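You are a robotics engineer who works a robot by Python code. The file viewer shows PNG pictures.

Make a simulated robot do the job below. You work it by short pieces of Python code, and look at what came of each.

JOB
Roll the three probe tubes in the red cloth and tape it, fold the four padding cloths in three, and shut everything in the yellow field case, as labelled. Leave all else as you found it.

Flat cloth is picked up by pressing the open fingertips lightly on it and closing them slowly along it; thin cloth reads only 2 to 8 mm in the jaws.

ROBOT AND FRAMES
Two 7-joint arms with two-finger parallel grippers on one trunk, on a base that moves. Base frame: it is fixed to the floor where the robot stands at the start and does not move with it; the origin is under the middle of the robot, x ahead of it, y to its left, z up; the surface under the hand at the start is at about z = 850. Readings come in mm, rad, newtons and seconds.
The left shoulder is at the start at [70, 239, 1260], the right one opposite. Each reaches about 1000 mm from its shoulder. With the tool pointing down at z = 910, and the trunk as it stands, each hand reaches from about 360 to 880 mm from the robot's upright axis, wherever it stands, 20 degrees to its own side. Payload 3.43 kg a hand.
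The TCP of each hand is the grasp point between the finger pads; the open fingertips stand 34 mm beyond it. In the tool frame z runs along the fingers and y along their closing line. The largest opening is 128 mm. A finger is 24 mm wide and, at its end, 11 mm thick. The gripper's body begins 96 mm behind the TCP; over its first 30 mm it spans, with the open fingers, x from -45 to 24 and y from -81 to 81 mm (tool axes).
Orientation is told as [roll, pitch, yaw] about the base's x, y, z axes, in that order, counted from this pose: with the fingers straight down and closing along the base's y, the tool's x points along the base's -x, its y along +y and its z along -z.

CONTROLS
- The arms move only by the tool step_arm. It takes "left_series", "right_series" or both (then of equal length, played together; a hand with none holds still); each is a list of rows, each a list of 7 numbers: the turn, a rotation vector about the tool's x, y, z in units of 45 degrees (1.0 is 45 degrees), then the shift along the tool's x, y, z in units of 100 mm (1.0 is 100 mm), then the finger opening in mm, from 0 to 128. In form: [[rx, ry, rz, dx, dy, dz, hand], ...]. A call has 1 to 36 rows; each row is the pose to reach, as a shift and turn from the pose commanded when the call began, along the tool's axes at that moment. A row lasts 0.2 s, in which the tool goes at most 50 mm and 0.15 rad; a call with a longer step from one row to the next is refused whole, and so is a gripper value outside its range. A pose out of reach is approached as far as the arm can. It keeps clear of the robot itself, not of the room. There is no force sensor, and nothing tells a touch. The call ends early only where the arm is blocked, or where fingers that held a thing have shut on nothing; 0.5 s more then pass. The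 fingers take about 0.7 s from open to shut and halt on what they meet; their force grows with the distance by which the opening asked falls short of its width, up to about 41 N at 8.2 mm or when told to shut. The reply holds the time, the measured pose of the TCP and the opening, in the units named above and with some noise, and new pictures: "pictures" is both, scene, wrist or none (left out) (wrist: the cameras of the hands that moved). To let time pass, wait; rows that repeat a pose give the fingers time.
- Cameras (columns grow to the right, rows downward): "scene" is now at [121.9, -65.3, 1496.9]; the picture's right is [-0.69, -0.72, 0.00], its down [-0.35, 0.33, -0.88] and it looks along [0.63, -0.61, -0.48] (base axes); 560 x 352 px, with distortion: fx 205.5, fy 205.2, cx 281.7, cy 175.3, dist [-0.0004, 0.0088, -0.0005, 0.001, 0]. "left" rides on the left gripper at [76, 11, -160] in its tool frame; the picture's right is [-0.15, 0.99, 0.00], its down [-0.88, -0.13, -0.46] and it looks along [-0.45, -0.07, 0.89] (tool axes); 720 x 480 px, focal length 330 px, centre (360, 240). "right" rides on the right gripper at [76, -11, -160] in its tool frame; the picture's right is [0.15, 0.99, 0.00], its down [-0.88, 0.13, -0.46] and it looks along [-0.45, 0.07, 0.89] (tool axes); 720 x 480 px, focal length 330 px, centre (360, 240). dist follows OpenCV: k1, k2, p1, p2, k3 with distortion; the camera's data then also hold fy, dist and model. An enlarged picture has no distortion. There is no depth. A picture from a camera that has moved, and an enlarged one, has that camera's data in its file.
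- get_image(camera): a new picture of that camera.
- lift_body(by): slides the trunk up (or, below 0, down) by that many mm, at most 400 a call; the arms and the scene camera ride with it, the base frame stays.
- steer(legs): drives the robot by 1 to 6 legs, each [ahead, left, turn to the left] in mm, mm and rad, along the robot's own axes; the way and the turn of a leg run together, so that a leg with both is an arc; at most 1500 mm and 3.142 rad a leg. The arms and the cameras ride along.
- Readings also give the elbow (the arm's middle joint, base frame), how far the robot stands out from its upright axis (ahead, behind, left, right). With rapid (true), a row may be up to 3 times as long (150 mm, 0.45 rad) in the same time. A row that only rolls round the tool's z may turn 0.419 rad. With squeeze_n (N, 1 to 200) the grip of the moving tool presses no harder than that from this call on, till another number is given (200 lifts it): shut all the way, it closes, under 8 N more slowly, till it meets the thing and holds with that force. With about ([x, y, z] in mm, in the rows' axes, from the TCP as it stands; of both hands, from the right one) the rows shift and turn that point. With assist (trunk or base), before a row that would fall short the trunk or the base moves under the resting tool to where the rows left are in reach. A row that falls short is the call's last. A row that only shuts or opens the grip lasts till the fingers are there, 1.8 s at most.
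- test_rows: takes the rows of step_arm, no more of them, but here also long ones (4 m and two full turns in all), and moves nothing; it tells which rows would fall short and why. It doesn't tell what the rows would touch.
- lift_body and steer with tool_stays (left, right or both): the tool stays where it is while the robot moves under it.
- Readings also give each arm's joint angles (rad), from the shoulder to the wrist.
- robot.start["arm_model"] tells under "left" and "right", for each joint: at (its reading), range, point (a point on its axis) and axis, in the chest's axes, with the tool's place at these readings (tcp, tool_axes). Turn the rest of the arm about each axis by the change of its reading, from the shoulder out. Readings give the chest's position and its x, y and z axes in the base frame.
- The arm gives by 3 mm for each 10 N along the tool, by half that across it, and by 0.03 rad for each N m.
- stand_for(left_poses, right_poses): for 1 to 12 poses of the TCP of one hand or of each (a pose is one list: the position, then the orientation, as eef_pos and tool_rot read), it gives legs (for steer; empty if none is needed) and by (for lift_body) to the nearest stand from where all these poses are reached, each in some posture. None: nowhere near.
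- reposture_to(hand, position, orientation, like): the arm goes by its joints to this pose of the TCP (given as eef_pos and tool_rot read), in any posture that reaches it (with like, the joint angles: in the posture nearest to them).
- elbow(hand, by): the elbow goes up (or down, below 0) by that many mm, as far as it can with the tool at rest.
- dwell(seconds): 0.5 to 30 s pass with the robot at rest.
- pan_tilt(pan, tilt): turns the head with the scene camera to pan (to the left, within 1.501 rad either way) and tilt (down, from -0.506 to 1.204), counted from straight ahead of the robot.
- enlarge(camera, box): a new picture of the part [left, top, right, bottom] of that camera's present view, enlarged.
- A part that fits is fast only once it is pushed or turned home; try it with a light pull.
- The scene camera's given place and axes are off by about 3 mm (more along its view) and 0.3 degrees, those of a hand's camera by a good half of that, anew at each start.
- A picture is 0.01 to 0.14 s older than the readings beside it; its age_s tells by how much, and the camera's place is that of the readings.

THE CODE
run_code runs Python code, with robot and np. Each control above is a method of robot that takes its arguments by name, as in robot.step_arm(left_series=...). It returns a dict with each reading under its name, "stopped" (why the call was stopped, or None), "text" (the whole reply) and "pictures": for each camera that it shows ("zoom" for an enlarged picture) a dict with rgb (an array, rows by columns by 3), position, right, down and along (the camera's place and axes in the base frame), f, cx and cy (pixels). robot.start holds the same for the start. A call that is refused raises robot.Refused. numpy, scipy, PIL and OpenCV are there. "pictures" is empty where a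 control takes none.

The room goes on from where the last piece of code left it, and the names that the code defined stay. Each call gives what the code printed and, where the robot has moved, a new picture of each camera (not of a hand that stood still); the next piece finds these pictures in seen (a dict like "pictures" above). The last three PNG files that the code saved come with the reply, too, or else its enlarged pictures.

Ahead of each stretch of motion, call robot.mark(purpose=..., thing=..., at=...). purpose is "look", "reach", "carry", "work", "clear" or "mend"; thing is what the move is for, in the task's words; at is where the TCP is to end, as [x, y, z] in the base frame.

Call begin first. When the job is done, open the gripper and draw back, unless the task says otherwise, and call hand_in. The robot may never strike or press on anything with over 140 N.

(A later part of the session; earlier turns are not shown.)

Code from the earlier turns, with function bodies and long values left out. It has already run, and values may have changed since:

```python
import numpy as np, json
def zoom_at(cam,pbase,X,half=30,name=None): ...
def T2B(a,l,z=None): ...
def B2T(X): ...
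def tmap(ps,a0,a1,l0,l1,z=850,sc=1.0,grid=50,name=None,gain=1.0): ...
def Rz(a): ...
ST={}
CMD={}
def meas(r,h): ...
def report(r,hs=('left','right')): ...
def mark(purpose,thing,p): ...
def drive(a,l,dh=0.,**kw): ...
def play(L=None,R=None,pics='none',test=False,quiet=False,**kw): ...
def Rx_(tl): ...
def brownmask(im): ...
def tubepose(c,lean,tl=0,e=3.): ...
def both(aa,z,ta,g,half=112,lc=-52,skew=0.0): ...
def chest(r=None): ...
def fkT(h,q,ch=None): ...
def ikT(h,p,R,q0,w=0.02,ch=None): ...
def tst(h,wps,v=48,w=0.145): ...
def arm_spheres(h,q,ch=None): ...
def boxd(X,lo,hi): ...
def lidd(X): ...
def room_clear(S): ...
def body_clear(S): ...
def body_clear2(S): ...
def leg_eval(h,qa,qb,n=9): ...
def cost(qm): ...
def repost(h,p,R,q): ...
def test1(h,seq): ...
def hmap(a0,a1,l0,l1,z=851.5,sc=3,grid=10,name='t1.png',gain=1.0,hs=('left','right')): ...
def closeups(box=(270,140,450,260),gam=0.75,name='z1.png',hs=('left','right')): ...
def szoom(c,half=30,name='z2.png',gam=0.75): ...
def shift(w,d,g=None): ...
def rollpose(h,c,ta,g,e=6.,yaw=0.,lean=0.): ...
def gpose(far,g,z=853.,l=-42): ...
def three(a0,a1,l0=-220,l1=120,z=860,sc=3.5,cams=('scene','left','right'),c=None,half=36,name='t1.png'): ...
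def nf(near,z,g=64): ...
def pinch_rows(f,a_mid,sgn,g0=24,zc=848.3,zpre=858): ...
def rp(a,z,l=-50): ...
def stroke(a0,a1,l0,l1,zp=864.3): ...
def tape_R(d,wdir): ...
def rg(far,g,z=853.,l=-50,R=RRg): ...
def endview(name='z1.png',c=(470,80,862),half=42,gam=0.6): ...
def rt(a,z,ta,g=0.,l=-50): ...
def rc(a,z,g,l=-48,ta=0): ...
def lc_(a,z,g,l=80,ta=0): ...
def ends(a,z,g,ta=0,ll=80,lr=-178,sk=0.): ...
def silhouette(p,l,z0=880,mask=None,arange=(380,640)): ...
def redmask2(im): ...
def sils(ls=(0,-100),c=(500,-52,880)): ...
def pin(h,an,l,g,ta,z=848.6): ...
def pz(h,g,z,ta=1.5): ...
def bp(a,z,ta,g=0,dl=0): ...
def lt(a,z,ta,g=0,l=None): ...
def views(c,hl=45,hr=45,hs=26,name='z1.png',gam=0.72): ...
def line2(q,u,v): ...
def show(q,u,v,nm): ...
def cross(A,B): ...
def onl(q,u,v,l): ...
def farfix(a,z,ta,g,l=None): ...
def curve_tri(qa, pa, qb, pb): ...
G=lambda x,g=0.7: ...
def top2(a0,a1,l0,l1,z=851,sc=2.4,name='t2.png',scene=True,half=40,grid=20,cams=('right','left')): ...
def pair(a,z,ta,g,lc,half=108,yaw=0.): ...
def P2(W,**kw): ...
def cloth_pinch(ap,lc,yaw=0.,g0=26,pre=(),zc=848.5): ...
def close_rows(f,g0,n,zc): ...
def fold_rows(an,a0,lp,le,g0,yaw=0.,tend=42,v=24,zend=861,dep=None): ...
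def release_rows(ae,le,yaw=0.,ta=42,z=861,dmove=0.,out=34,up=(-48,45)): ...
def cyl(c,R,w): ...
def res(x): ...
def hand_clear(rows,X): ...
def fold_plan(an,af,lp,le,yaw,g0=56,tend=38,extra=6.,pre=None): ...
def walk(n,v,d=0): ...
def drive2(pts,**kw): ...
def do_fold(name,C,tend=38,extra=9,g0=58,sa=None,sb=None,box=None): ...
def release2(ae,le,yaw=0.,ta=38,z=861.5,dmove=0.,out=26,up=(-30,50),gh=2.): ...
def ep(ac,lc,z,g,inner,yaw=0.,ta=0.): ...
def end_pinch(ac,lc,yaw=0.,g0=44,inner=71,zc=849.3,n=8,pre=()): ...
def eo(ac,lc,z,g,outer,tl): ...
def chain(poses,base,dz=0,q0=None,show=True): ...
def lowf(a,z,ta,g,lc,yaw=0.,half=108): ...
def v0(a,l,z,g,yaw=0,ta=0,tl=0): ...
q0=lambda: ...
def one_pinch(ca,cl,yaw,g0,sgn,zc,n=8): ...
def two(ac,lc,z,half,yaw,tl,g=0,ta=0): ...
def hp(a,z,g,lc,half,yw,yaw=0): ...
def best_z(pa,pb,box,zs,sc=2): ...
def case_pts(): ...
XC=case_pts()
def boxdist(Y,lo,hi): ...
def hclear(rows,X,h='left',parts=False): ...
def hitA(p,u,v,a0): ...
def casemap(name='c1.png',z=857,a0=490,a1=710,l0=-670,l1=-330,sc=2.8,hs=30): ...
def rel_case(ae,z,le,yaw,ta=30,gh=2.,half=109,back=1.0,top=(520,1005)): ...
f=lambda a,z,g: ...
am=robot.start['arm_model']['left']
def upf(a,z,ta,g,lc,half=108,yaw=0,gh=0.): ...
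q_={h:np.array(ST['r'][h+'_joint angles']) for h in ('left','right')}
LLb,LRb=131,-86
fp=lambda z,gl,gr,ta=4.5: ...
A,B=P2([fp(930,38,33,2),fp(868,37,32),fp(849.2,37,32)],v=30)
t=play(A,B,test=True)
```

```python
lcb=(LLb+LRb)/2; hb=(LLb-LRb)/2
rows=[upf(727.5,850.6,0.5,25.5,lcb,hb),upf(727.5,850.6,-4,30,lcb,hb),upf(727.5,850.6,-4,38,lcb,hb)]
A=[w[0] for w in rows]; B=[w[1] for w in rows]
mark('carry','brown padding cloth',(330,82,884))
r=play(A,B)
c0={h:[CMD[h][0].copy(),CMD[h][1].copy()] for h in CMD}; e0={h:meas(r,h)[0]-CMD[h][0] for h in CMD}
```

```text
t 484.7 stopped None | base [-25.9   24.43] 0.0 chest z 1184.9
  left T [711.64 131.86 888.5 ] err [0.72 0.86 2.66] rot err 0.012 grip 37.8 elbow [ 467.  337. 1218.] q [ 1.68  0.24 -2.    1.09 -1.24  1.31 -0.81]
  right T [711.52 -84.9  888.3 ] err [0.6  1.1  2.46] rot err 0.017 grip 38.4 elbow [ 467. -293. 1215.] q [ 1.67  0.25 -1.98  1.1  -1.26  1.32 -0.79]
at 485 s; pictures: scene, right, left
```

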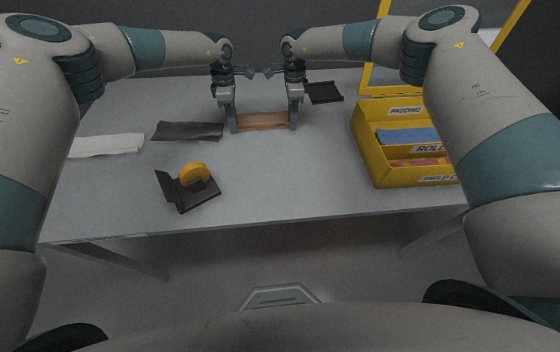

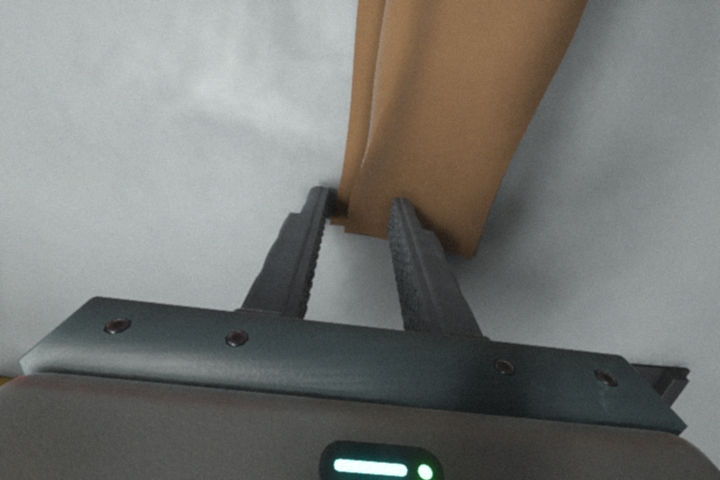

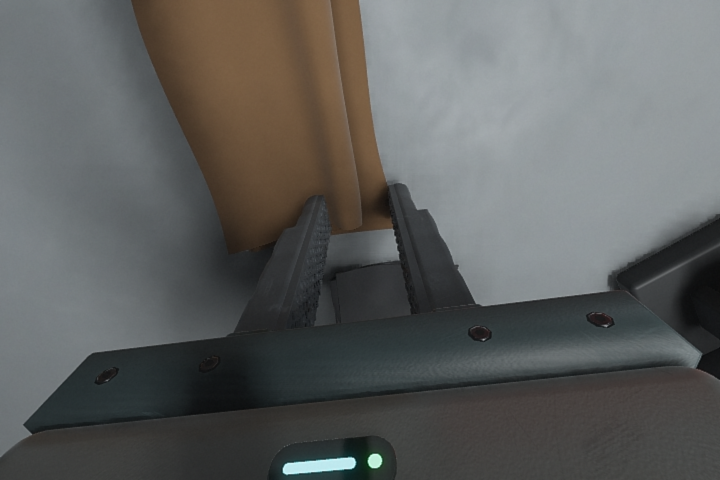

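```python
def drive_press(a,l):
    x0,y0,h0=ST['r']['robot x, y, heading']; old={h:list(CMD[h]) for h in CMD}
    r=drive(a,l)
    x1,y1,h1=r['robot x, y, heading']; b0_=B2T([x0,y0,0]); b1_=B2T([x1,y1,0]); dR=Rz(h1-h0)
    for h in old:
        p=b1_+dR@(old[h][0]-b0_); CMD[h]=[p,dR@old[h][1],old[h][2]]
    report(r); return r
r=drive_press(-262,-25)
top2(310,590,-190,130,sc=2.3,half=44,z=853)
```

```text
t 487.0 stopped None | base [-262.77  -27.05] 0.002 chest z 1184.9
  left T [475.39  81.49 888.5 ] err [0. 0. 0.] rot err 0.0 grip 37.8 elbow [ 231.  286. 1218.] q [ 1.68  0.24 -2.    1.08 -1.24  1.31 -0.81]
  right T [ 475.74 -134.71  888.4 ] err [0. 0. 0.] rot err 0.0 grip 38.4 elbow [ 232. -340. 1214.] q [ 1.67  0.25 -1.98  1.08 -1.26  1.33 -0.8 ]
t 487.0 stopped None | base [-262.77  -27.05] 0.002 chest z 1184.9
  left T [475.39  81.49 888.5 ] err [1.55 0.5  2.66] rot err 0.011 grip 37.8 elbow [ 231.  286. 1218.] q [ 1.68  0.24 -2.    1.08 -1.24  1.31 -0.81]
  right T [ 475.74 -134.71  888.4 ] err [1.46 1.29 2.56] rot err 0.012 grip 38.4 elbow [ 232. -340. 1214.] q [ 1.67  0.25 -1.98  1.08 -1.26  1.33 -0.8 ]
at 487 s; pictures: scene, right, left, t2.png
```

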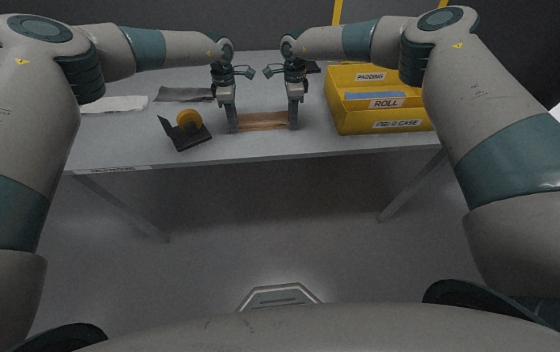

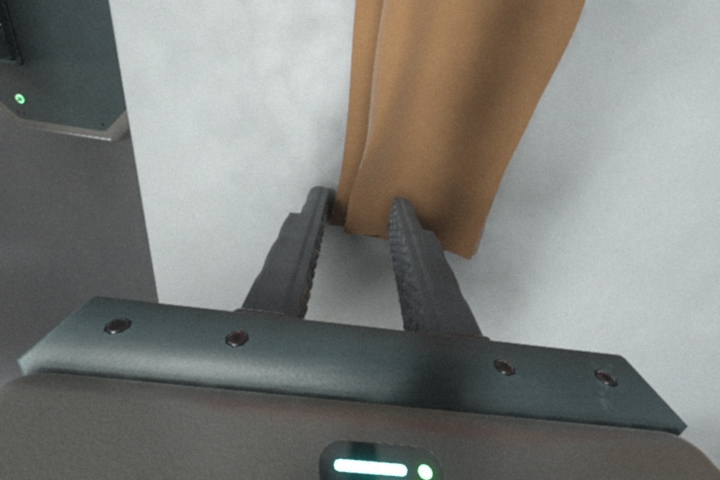

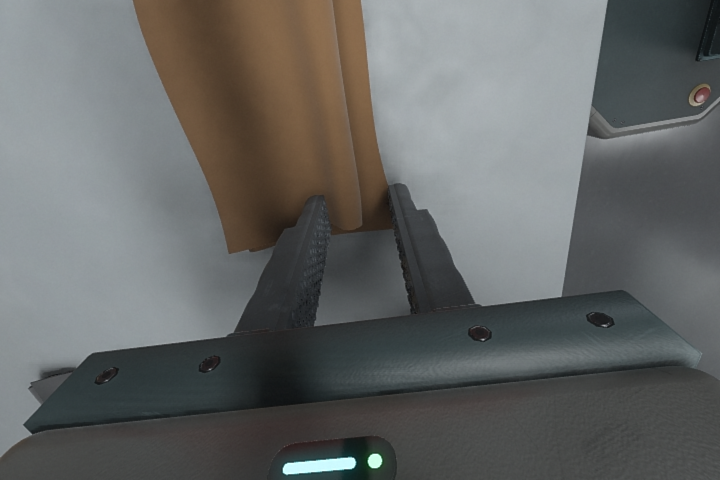

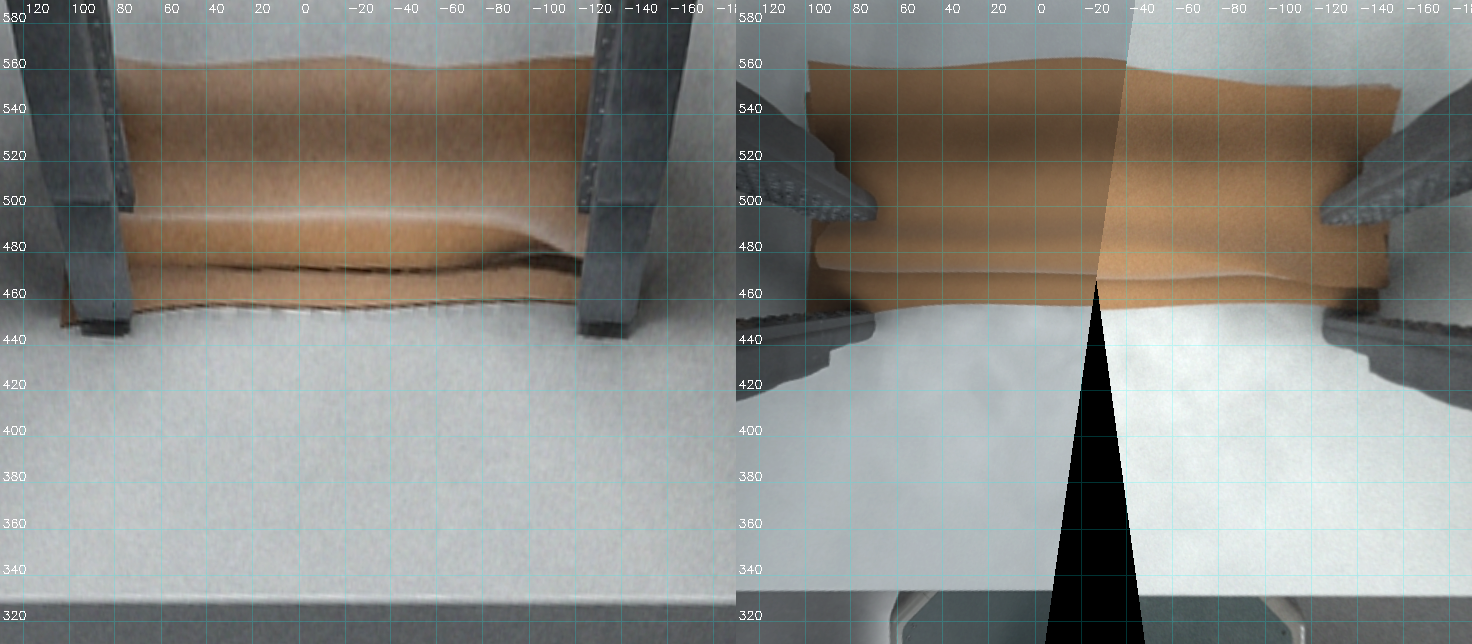

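```python
lcb=(CMD['left'][0][1]+CMD['right'][0][1])/2; print(lcb)
def lin(f,p0,p1,n):
    out=[f(*(np.array(p0,float)+(np.array(p1,float)-np.array(p0,float))*k/n)) for k in range(1,n+1)]
    return [w[0] for w in out],[w[1] for w in out]
fu=lambda a,z,ta,g: upf(a,z,ta,g,lcb,hb)
A,B=P2([fu(398,850.2,-3,74)],v=16,w=0.1)
r=play(A,B)
def edge_a(z=849.5):
    out={}
    for h in ('left','right'):
        p=robot.get_image(camera=h)['pictures'][h]; lh=CMD[h][0][1]; s=1 if h=='left' else -1
        q=zoom_at(h,p,T2B(329,lh-s*40,z),half=60)
        im=tmap([q],305,355,lh-s*40-14,lh-s*40+14,z=z,sc=8,grid=0).astype(float).mean((1,2))
        d=np.convolve(-np.diff(im),np.ones(3)/3,'same'); k=np.argmax(d[5:-5])+5
        out[h]=round(355-(k+0.5)/8,1)
    return out
print(edge_a())
top2(300,490,-190,130,sc=2.3,half=44,z=850)
```

```text
-27.506806205008075
t 489.2 stopped None | base [-262.86  -27.08] 0.002 chest z 1185.1
  left T [364.25  82.11 888.8 ] err [1.42 1.12 2.71] rot err 0.016 grip 75.2 elbow [ 210.  353. 1255.] q [ 1.78  0.4  -2.05  1.63 -1.35  1.18 -0.45]
  right T [ 364.5  -134.12  888.8 ] err [1.67 1.89 2.71] rot err 0.016 grip 72.6 elbow [ 211. -408. 1246.] q [ 1.76  0.41 -2.02  1.63 -1.38  1.22 -0.43]
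{'left': np.float64(331.2), 'right': np.float64(329.3)}
at 490 s; pictures: scene, right, left, t2.png
```

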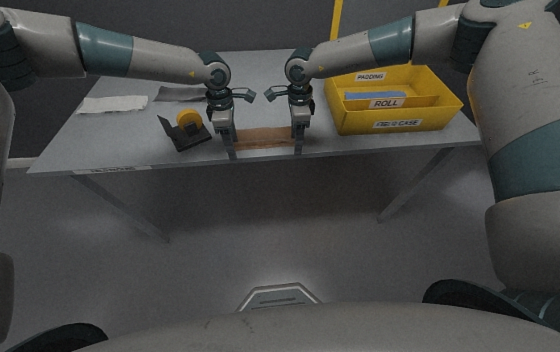

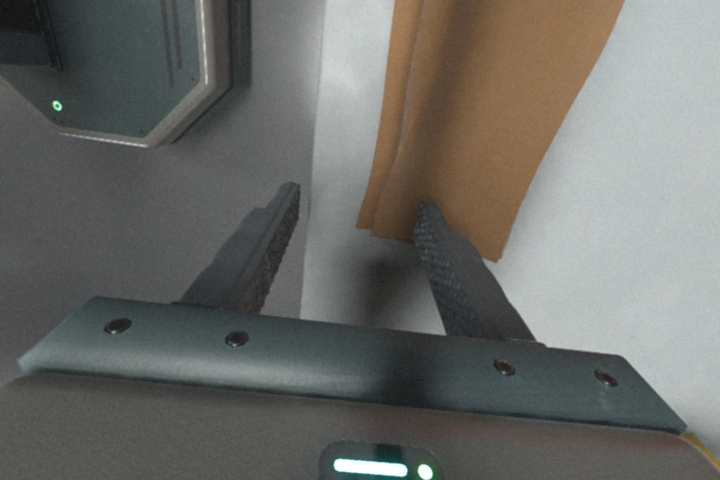

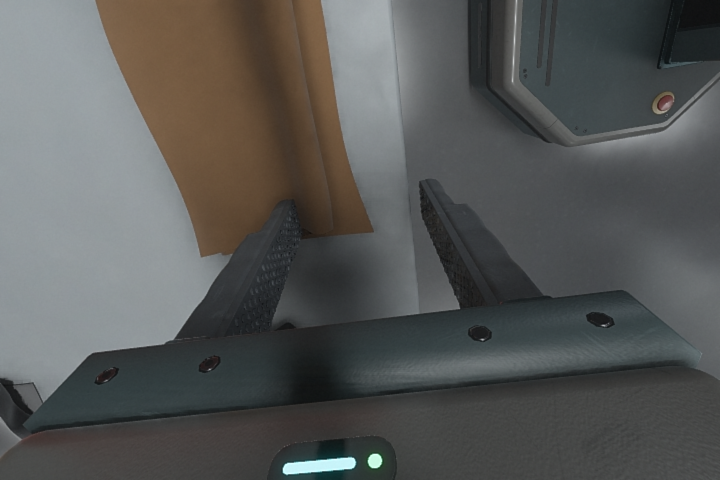

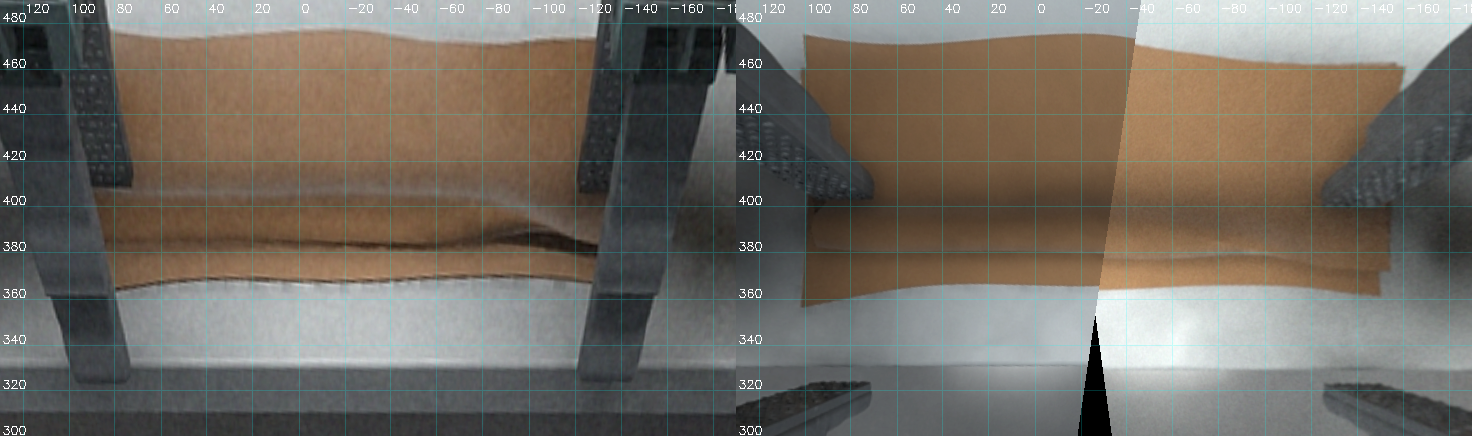

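```python
def edge_pose(aL,ta,g,z=850.0,yaw=-0.3):
    return upf(aL+g*np.cos(np.radians(ta)),z,ta,g,lcb,hb,yaw)
AL=326.0; TA=52
rows=[edge_pose(min(AL,324.1+0.4*k),ta,74) for k,ta in enumerate(np.linspace(-3,TA,9))][1:]
rows+=[edge_pose(AL,TA,g) for g in (68,62,56,50,44,38,32,27)]
A=[w[0] for w in rows]; B=[w[1] for w in rows]
rows2=[edge_pose(AL,TA,g) for g in (22,17,12,7,3)]
t=play(A+[w[0] for w in rows2],B+[w[1] for w in rows2],test=True)
if 'every row' in t['text']:
    mark('reach','brown padding cloth',rows2[-1][0][0]); r=play(A,B)
    Q=views((325,CMD['left'][0][1]-8,845),hl=60,hr=0,hs=0,name='z1.png')
    Q=views((325,CMD['right'][0][1]+8,845),hl=0,hr=60,hs=0,name='z2.png')
    Q=views((330,lcb,850),hl=0,hr=0,hs=40,name='z3.png')
```

```text
21 rows: every row is in reach
t 494.2 stopped None | base [-263.05  -27.13] 0.002 chest z 1185.1
  left T [308.73  82.08 862.4 ] err [0.64 0.94 2.11] rot err 0.018 grip 27.2 elbow [ 216.  351. 1188.] q [ 1.63  0.38 -2.28  2.31 -2.84  1.57  0.68]
  right T [ 307.51 -133.74  862.5 ] err [0.56 2.12 2.21] rot err 0.011 grip 27.8 elbow [ 218. -402. 1187.] q [ 1.62  0.38 -2.27  2.31 -2.82  1.58  0.69]
at 494 s; pictures: scene, right, left, z1_left.png, z2_right.png, z3_scene.png
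```

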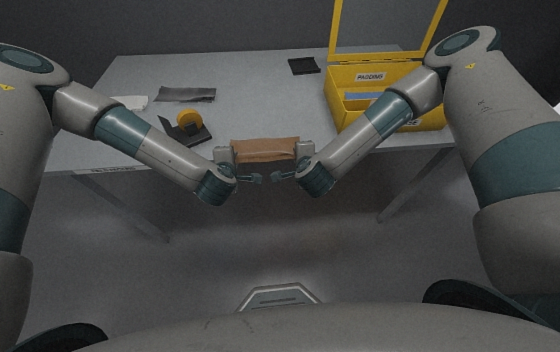

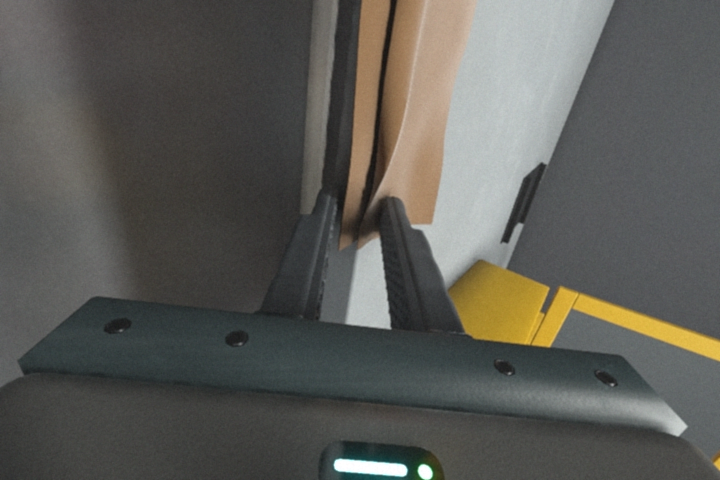

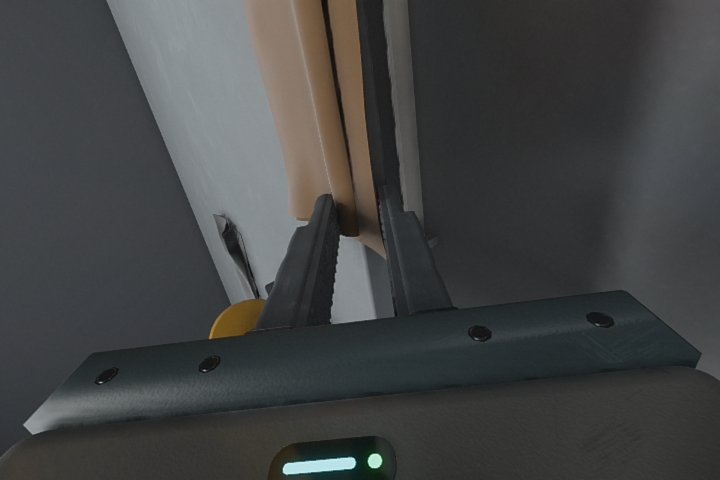

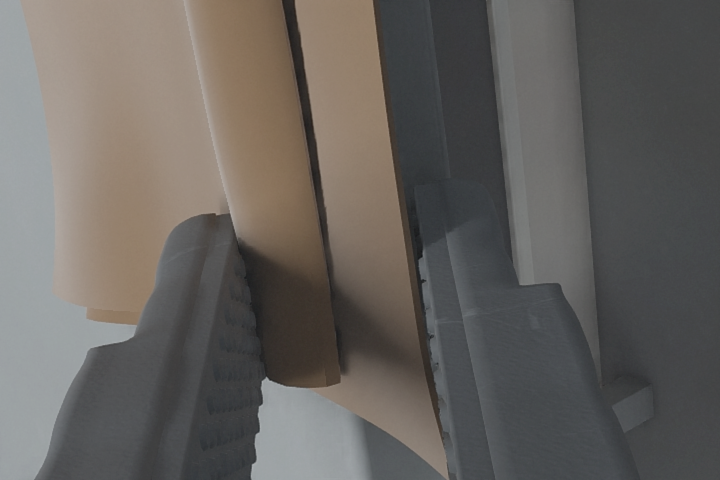

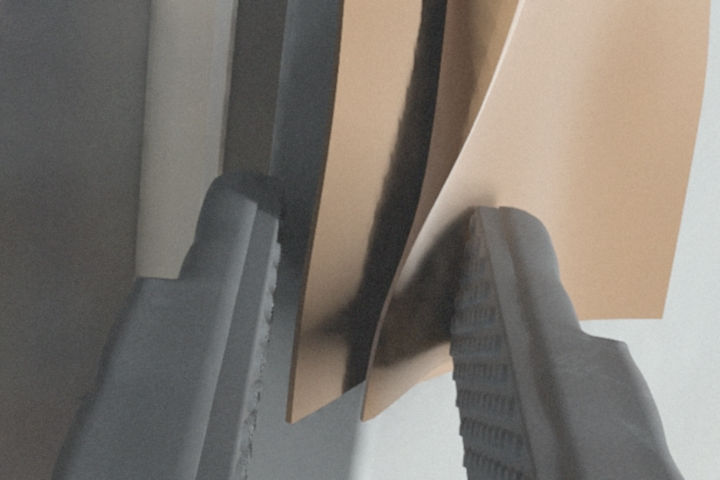

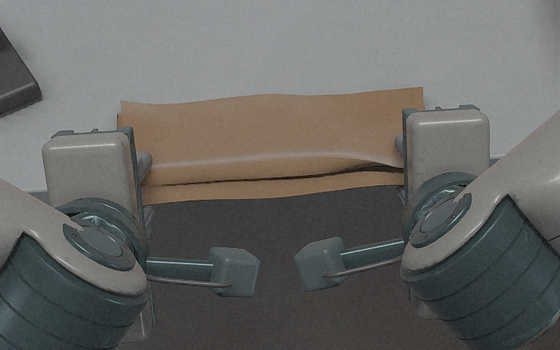

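```python
rows2=[edge_pose(AL,TA,g) for g in (22,17,12,7)]
w=edge_pose(AL,TA,3.5); w=tuple((p,R,0.) for p,R,g in w); rows2+=[w,w]
r=play([w[0] for w in rows2],[w[1] for w in rows2])
Q=views((322,CMD['left'][0][1]-8,855),hl=60,hr=0,hs=0,name='z1.png')
Q=views((322,CMD['right'][0][1]+8,855),hl=0,hr=60,hs=0,name='z2.png')
Q=views((330,lcb,850),hl=0,hr=0,hs=40,name='z3.png')
```

```text
t 496.0 stopped None | base [-262.83  -27.17] 0.002 chest z 1185.2
  left T [302.73  81.61 873.9 ] err [1.87 0.48 4.35] rot err 0.032 grip 4.2 elbow [ 216.  352. 1191.] q [ 1.64  0.38 -2.26  2.34 -2.83  1.6   0.68]
  right T [ 301.45 -133.29  873.6 ] err [1.74 2.58 4.05] rot err 0.022 grip 3.5 elbow [ 218. -399. 1191.] q [ 1.63  0.38 -2.25  2.34 -2.8   1.62  0.69]
at 496 s; pictures: scene, right, left, z1_left.png, z2_right.png, z3_scene.png
```

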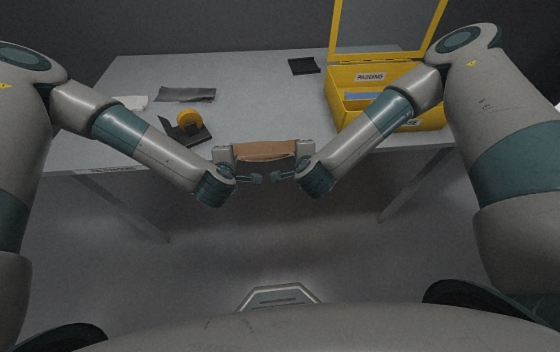

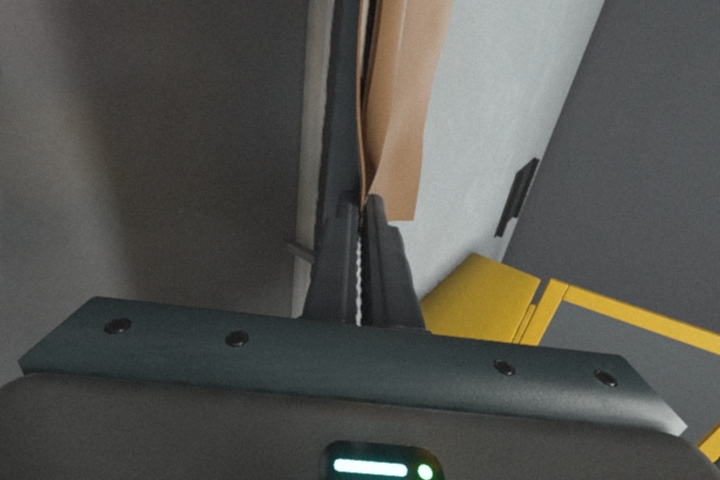

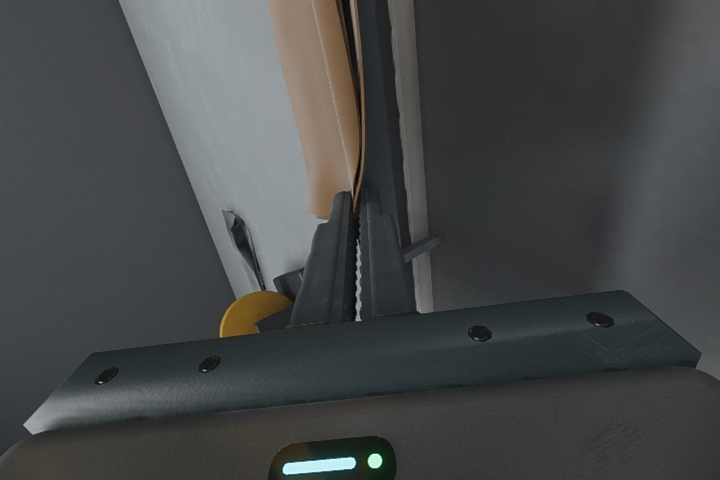

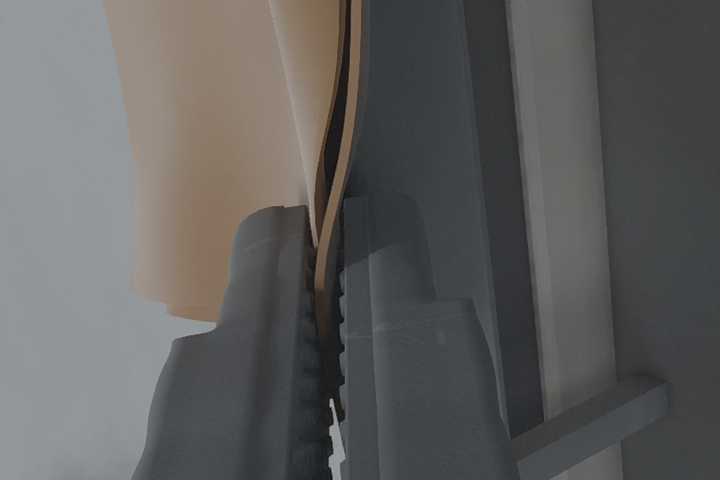

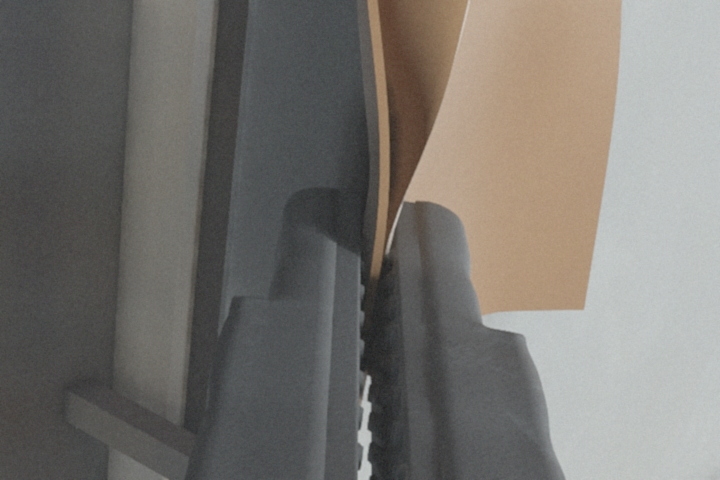

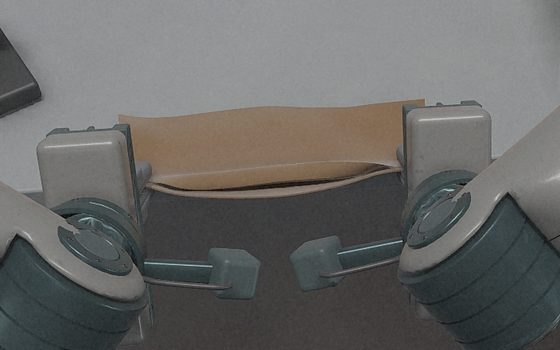

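```python
W=[pair(326,872,52,0,lcb,hb,-0.3),pair(350,930,46,0,lcb,hb,-0.3),pair(440,1020,37,0,lcb,109,-0.5),pair(545,1062,30,0,lcb,109,-1)]
A,B=P2(W,v=34,w=0.12)
mark('carry','brown padding cloth',(565,-394,900)); r=play(A,B)
Q=views((550,lcb,1020),hl=0,hr=0,hs=40,name='z1.png')
print([hitA(Q['scene'],280,v_,560) for v_ in (150,200,250)])
```

```text
t 499.1 stopped None | base [-262.86  -27.08] 0.002 chest z 1185.4
  left T [ 529.26   82.2  1094.7 ] err [-0.64  0.43  3.26] rot err 0.015 grip 3.5 elbow [ 186.  340. 1350.] q [ 2.01  0.37 -2.    1.46 -1.61  1.09 -0.47]
  right T [ 525.79 -134.47 1094.6 ] err [-0.31  1.72  3.16] rot err 0.011 grip 3.5 elbow [ 188. -392. 1345.] q [ 2.    0.37 -1.97  1.47 -1.64  1.14 -0.42]
[array([ 560.,  -29., 1033.]), array([560., -26., 994.]), array([560., -22., 951.])]
at 499 s; pictures: scene, right, left, z1_scene.png
```

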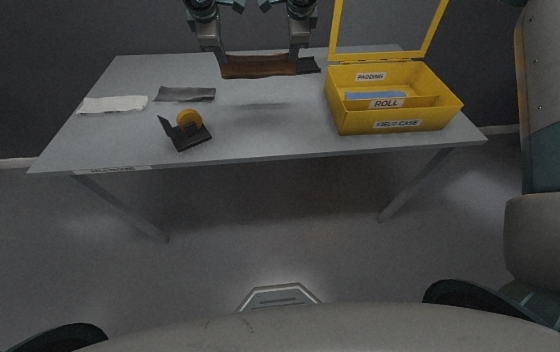

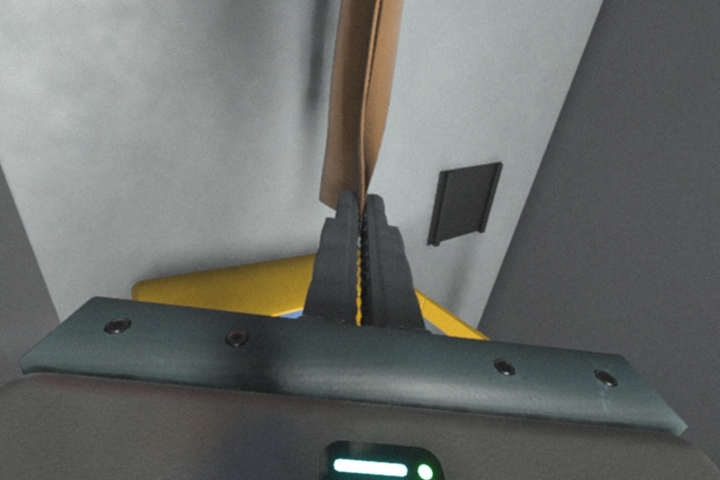

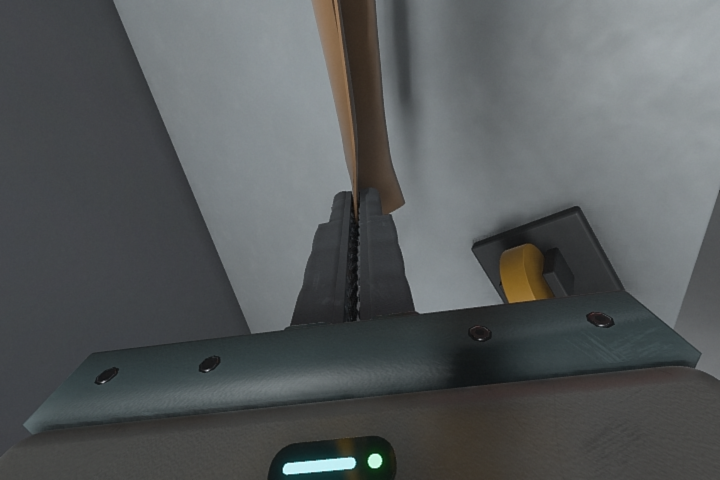

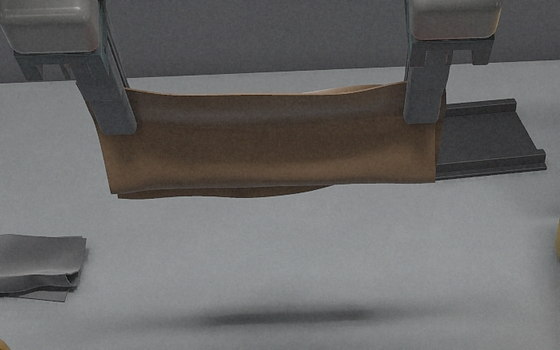

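```python
r=drive(-205,-503)
Q=casemap(z=860,hs=44)
```

```text
t 502.4 stopped None | base [-201.08 -500.08] 0.003 chest z 1185.5
  left T [ 586.62 -388.43 1094.4 ] err [0. 0. 0.] rot err 0.0 grip 3.5 elbow [ 244. -132. 1349.] q [ 2.01  0.37 -2.    1.46 -1.61  1.09 -0.47]
  right T [ 583.04 -604.71 1094.4 ] err [0. 0. 0.] rot err 0.0 grip 3.5 elbow [ 247. -864. 1345.] q [ 2.    0.37 -1.97  1.47 -1.64  1.14 -0.41]
at 503 s; pictures: scene, right, left, c1.png, z1_scene.png
```

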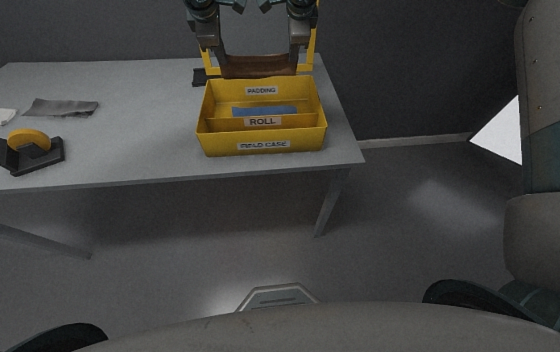

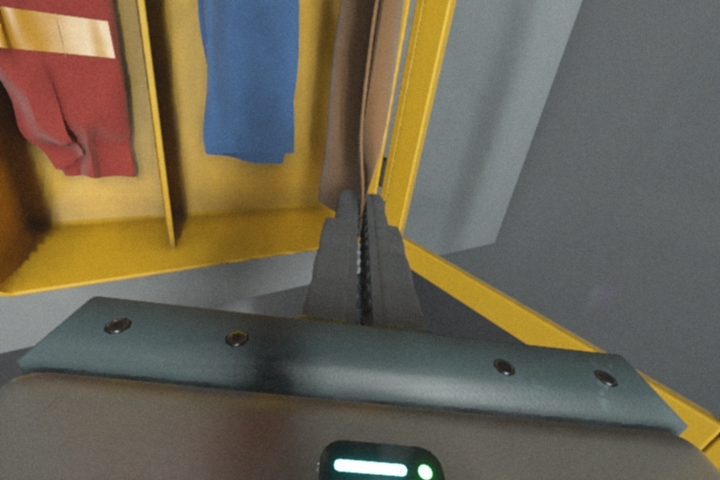

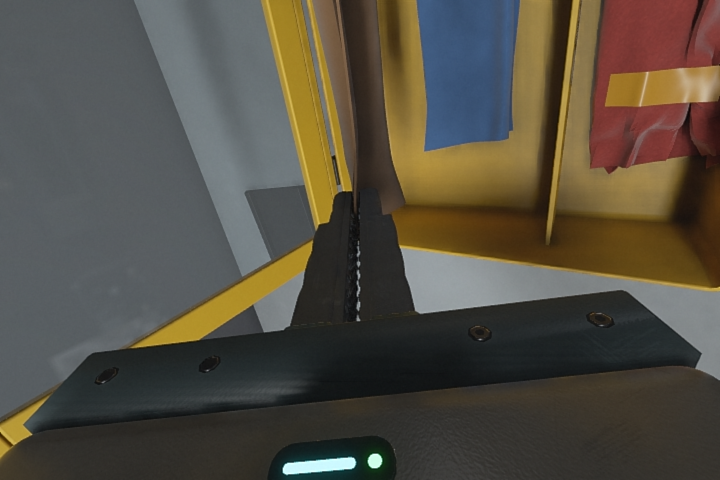

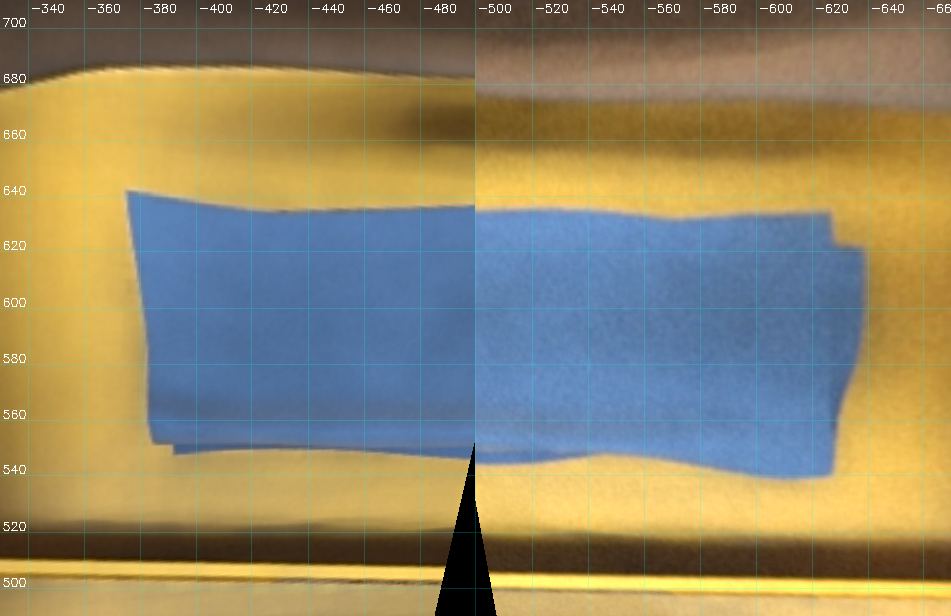

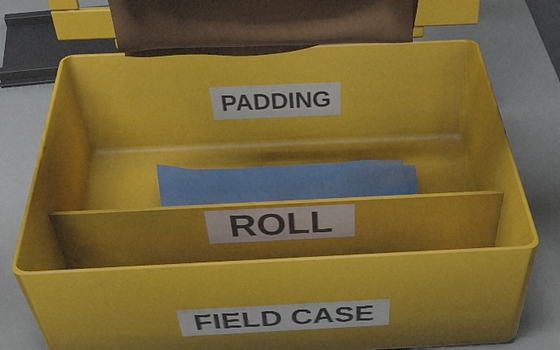

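```python
LP=-502; cy=-1.0
def lay_rows(ae,ze,lp=LP,half=108.2,free=60,ta=32):
    W=[pair(ae+40,ze+135,30,0,lp+2,half,cy),pair(ae+free-3,ze+80,30,0,lp,half,cy),pair(ae+free-12,ze+54,30,0,lp,half,cy),pair(ae+28,ze+27,31,0,lp,half,cy),pair(ae+11,ze+9,ta,0,lp,half,cy),pair(ae,ze,ta,0,lp,half,cy)]
    return P2(W,v=24,w=0.12)
A,B=lay_rows(584,872)
print(hclear(A,XC,parts=True),hclear(B,XC,parts=True))
t=play(A,B,test=True)
if 'every row' in t['text']:
    mark('carry','brown padding cloth',A[-1][0]); r=play(A,B); Q=casemap(z=866)
```

```text
{'finger': 30.5, 'housing': 43.4, 'wrist': 63.3, 'cam': 75.7} {'finger': 27.2, 'housing': 37.4, 'wrist': 60.7, 'cam': 74.4}
11 rows: every row is in reach
t 505.5 stopped None | base [-200.96 -500.15] 0.003 chest z 1185.3
  left T [ 568.17 -394.83  901.  ] err [ 0.3  -1.33  0.17] rot err 0.004 grip 3.5 elbow [ 273. -137. 1254.] q [ 1.78  0.35 -2.13  1.57 -1.99  0.91 -0.13]
  right T [ 565.   -611.11  900.7 ] err [ 0.9  -1.24 -0.13] rot err 0.004 grip 3.5 elbow [ 272. -870. 1246.] q [ 1.76  0.38 -2.1   1.58 -2.01  0.96 -0.11]
at 505 s; pictures: scene, right, left, c1.png, z1_scene.png
```

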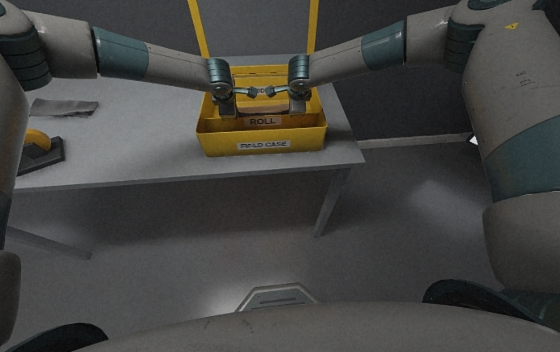

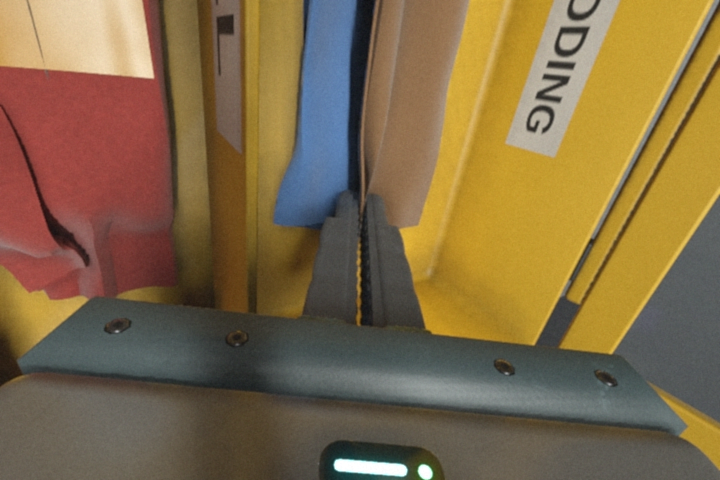

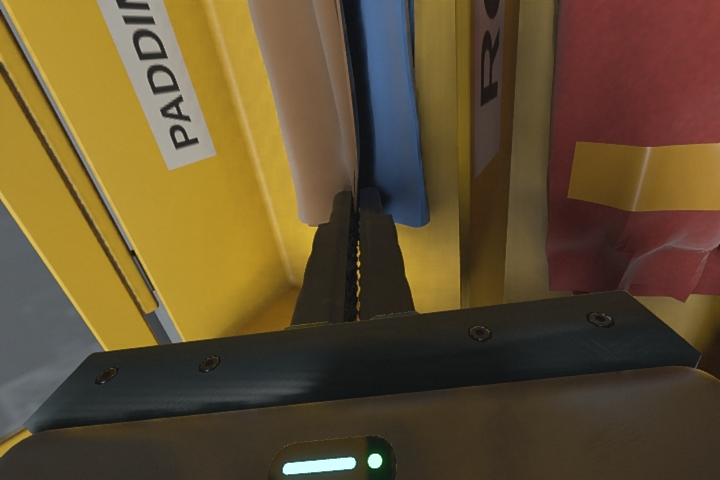

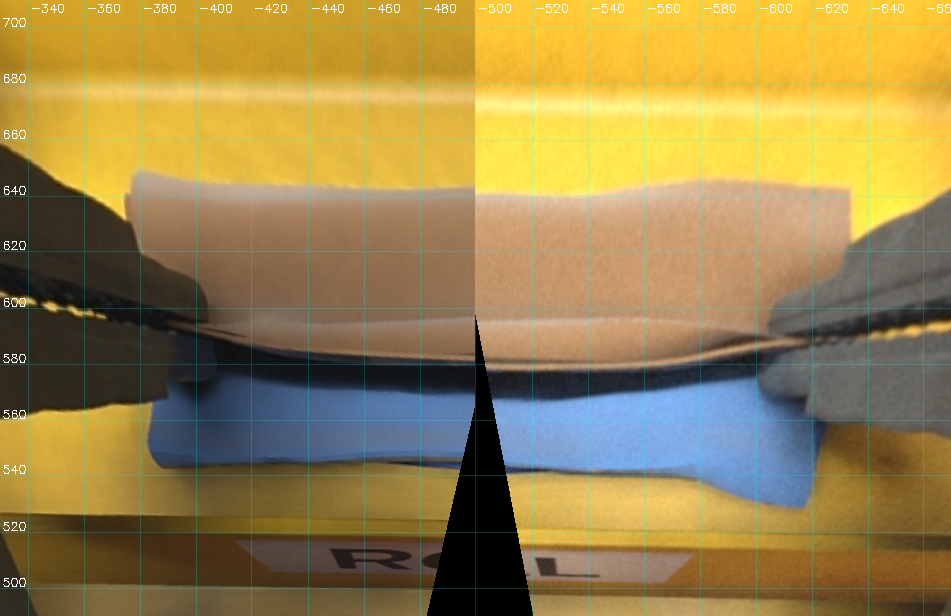

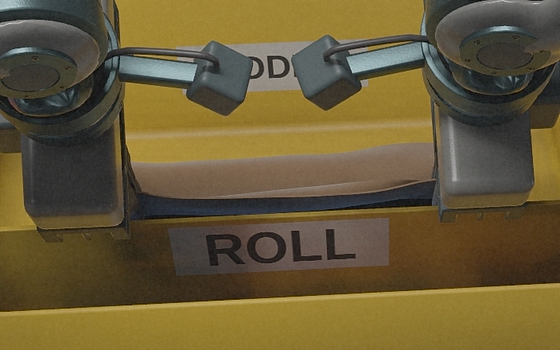

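```python
def rel2(ae,z,le,ta=32,gh=3.5,half=108.2):
    t=np.radians(ta)
    def w(da,dz,g,ta_=ta):
        e=max(g-gh,0)/2; return pair(ae+da+e*np.cos(t),z+dz+e*np.sin(t),ta_,g,le,half,cy)
    rows=[w(0,1,gh+6),w(0,3,gh+13)]
    A=[x[0] for x in rows]; B=[x[1] for x in rows]
    a,b=P2([w(-11,9,gh+16),w(-26,20,gh+18),w(-44,46,gh+22,ta-4)],v=14,sl=A[-1],sr=B[-1]); A+=a; B+=b
    a,b=P2([pair(530,965,16,34,le,half,cy),pair(520,1010,2,44,le,half,0)],v=36,sl=A[-1],sr=B[-1])
    return A+a,B+b
A,B=rel2(584,872,LP)
print(hclear(A,XC,parts=True),hclear(B,XC,parts=True))
mark('clear','brown padding cloth',A[-1][0]); r=play(A,B); Q=casemap(z=866)
```

```text
{'finger': 19.7, 'housing': 43.5, 'wrist': 67.0, 'cam': 79.3} {'finger': 16.4, 'housing': 37.5, 'wrist': 64.3, 'cam': 78.0}
t 508.5 stopped None | base [-201.05 -500.18] 0.003 chest z 1185.5
  left T [ 518.4  -395.73 1043.8 ] err [-0.41 -1.93 -0.18] rot err 0.003 grip 42.2 elbow [ 264. -160. 1318.] q [ 1.92  0.3  -1.95  1.26 -1.2   1.41 -0.7 ]
  right T [ 518.71 -611.42 1043.6 ] err [-0.1  -1.22 -0.38] rot err 0.003 grip 42.2 elbow [ 263. -848. 1311.] q [ 1.9   0.33 -1.92  1.28 -1.23  1.42 -0.7 ]
at 508 s; pictures: scene, right, left, c1.png, z1_scene.png
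```

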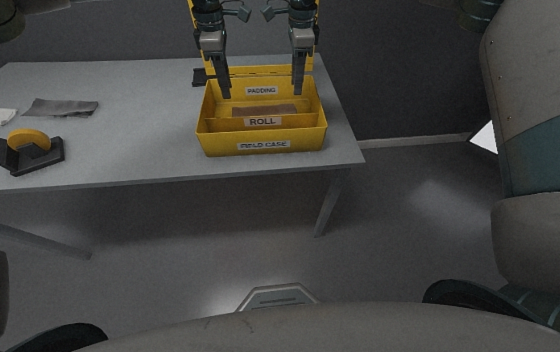

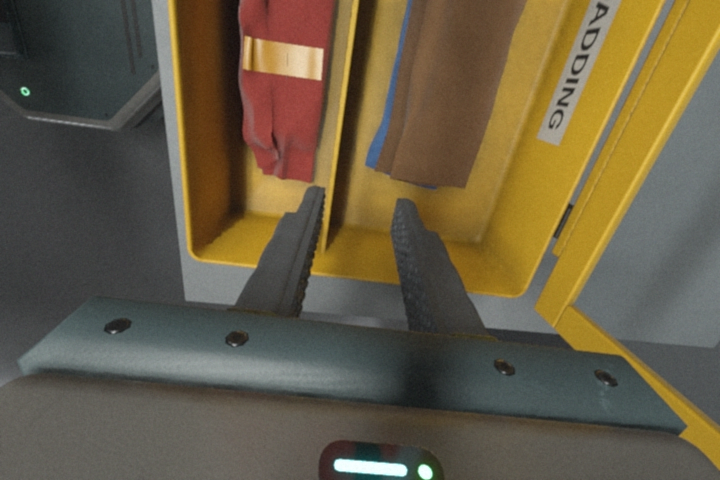

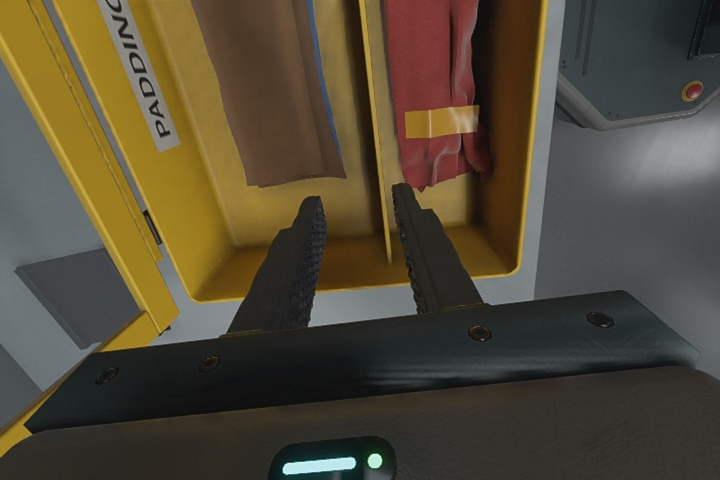

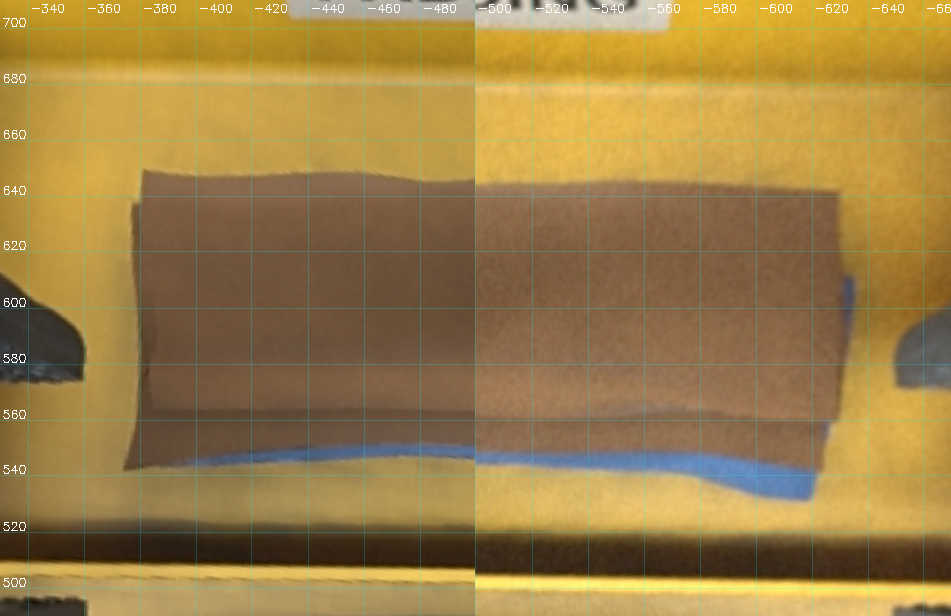

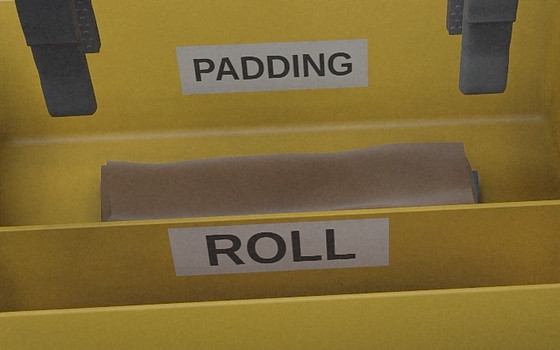

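```python
mark('reach','grey padding cloth',(690,410,884))
r=drive(-62,303)
top2(630,810,140,470,sc=2.3,half=36,z=855)
Q=views((713,303,855),hl=0,hr=0,hs=30,name='z1.png')
```

```text
t 513.0 stopped None | base [-62.86 302.25] -0.001 chest z 1185.5
  left T [ 658.64  403.55 1044.1 ] err [0. 0. 0.] rot err 0.0 grip 42.2 elbow [ 403.  639. 1318.] q [ 1.92  0.3  -1.95  1.26 -1.2   1.41 -0.7 ]
  right T [ 658.86  187.41 1043.6 ] err [0. 0. 0.] rot err 0.0 grip 42.2 elbow [ 404.  -49. 1311.] q [ 1.9   0.33 -1.91  1.28 -1.23  1.43 -0.7 ]
at 513 s; pictures: scene, right, left, t2.png, z1_scene.png
```

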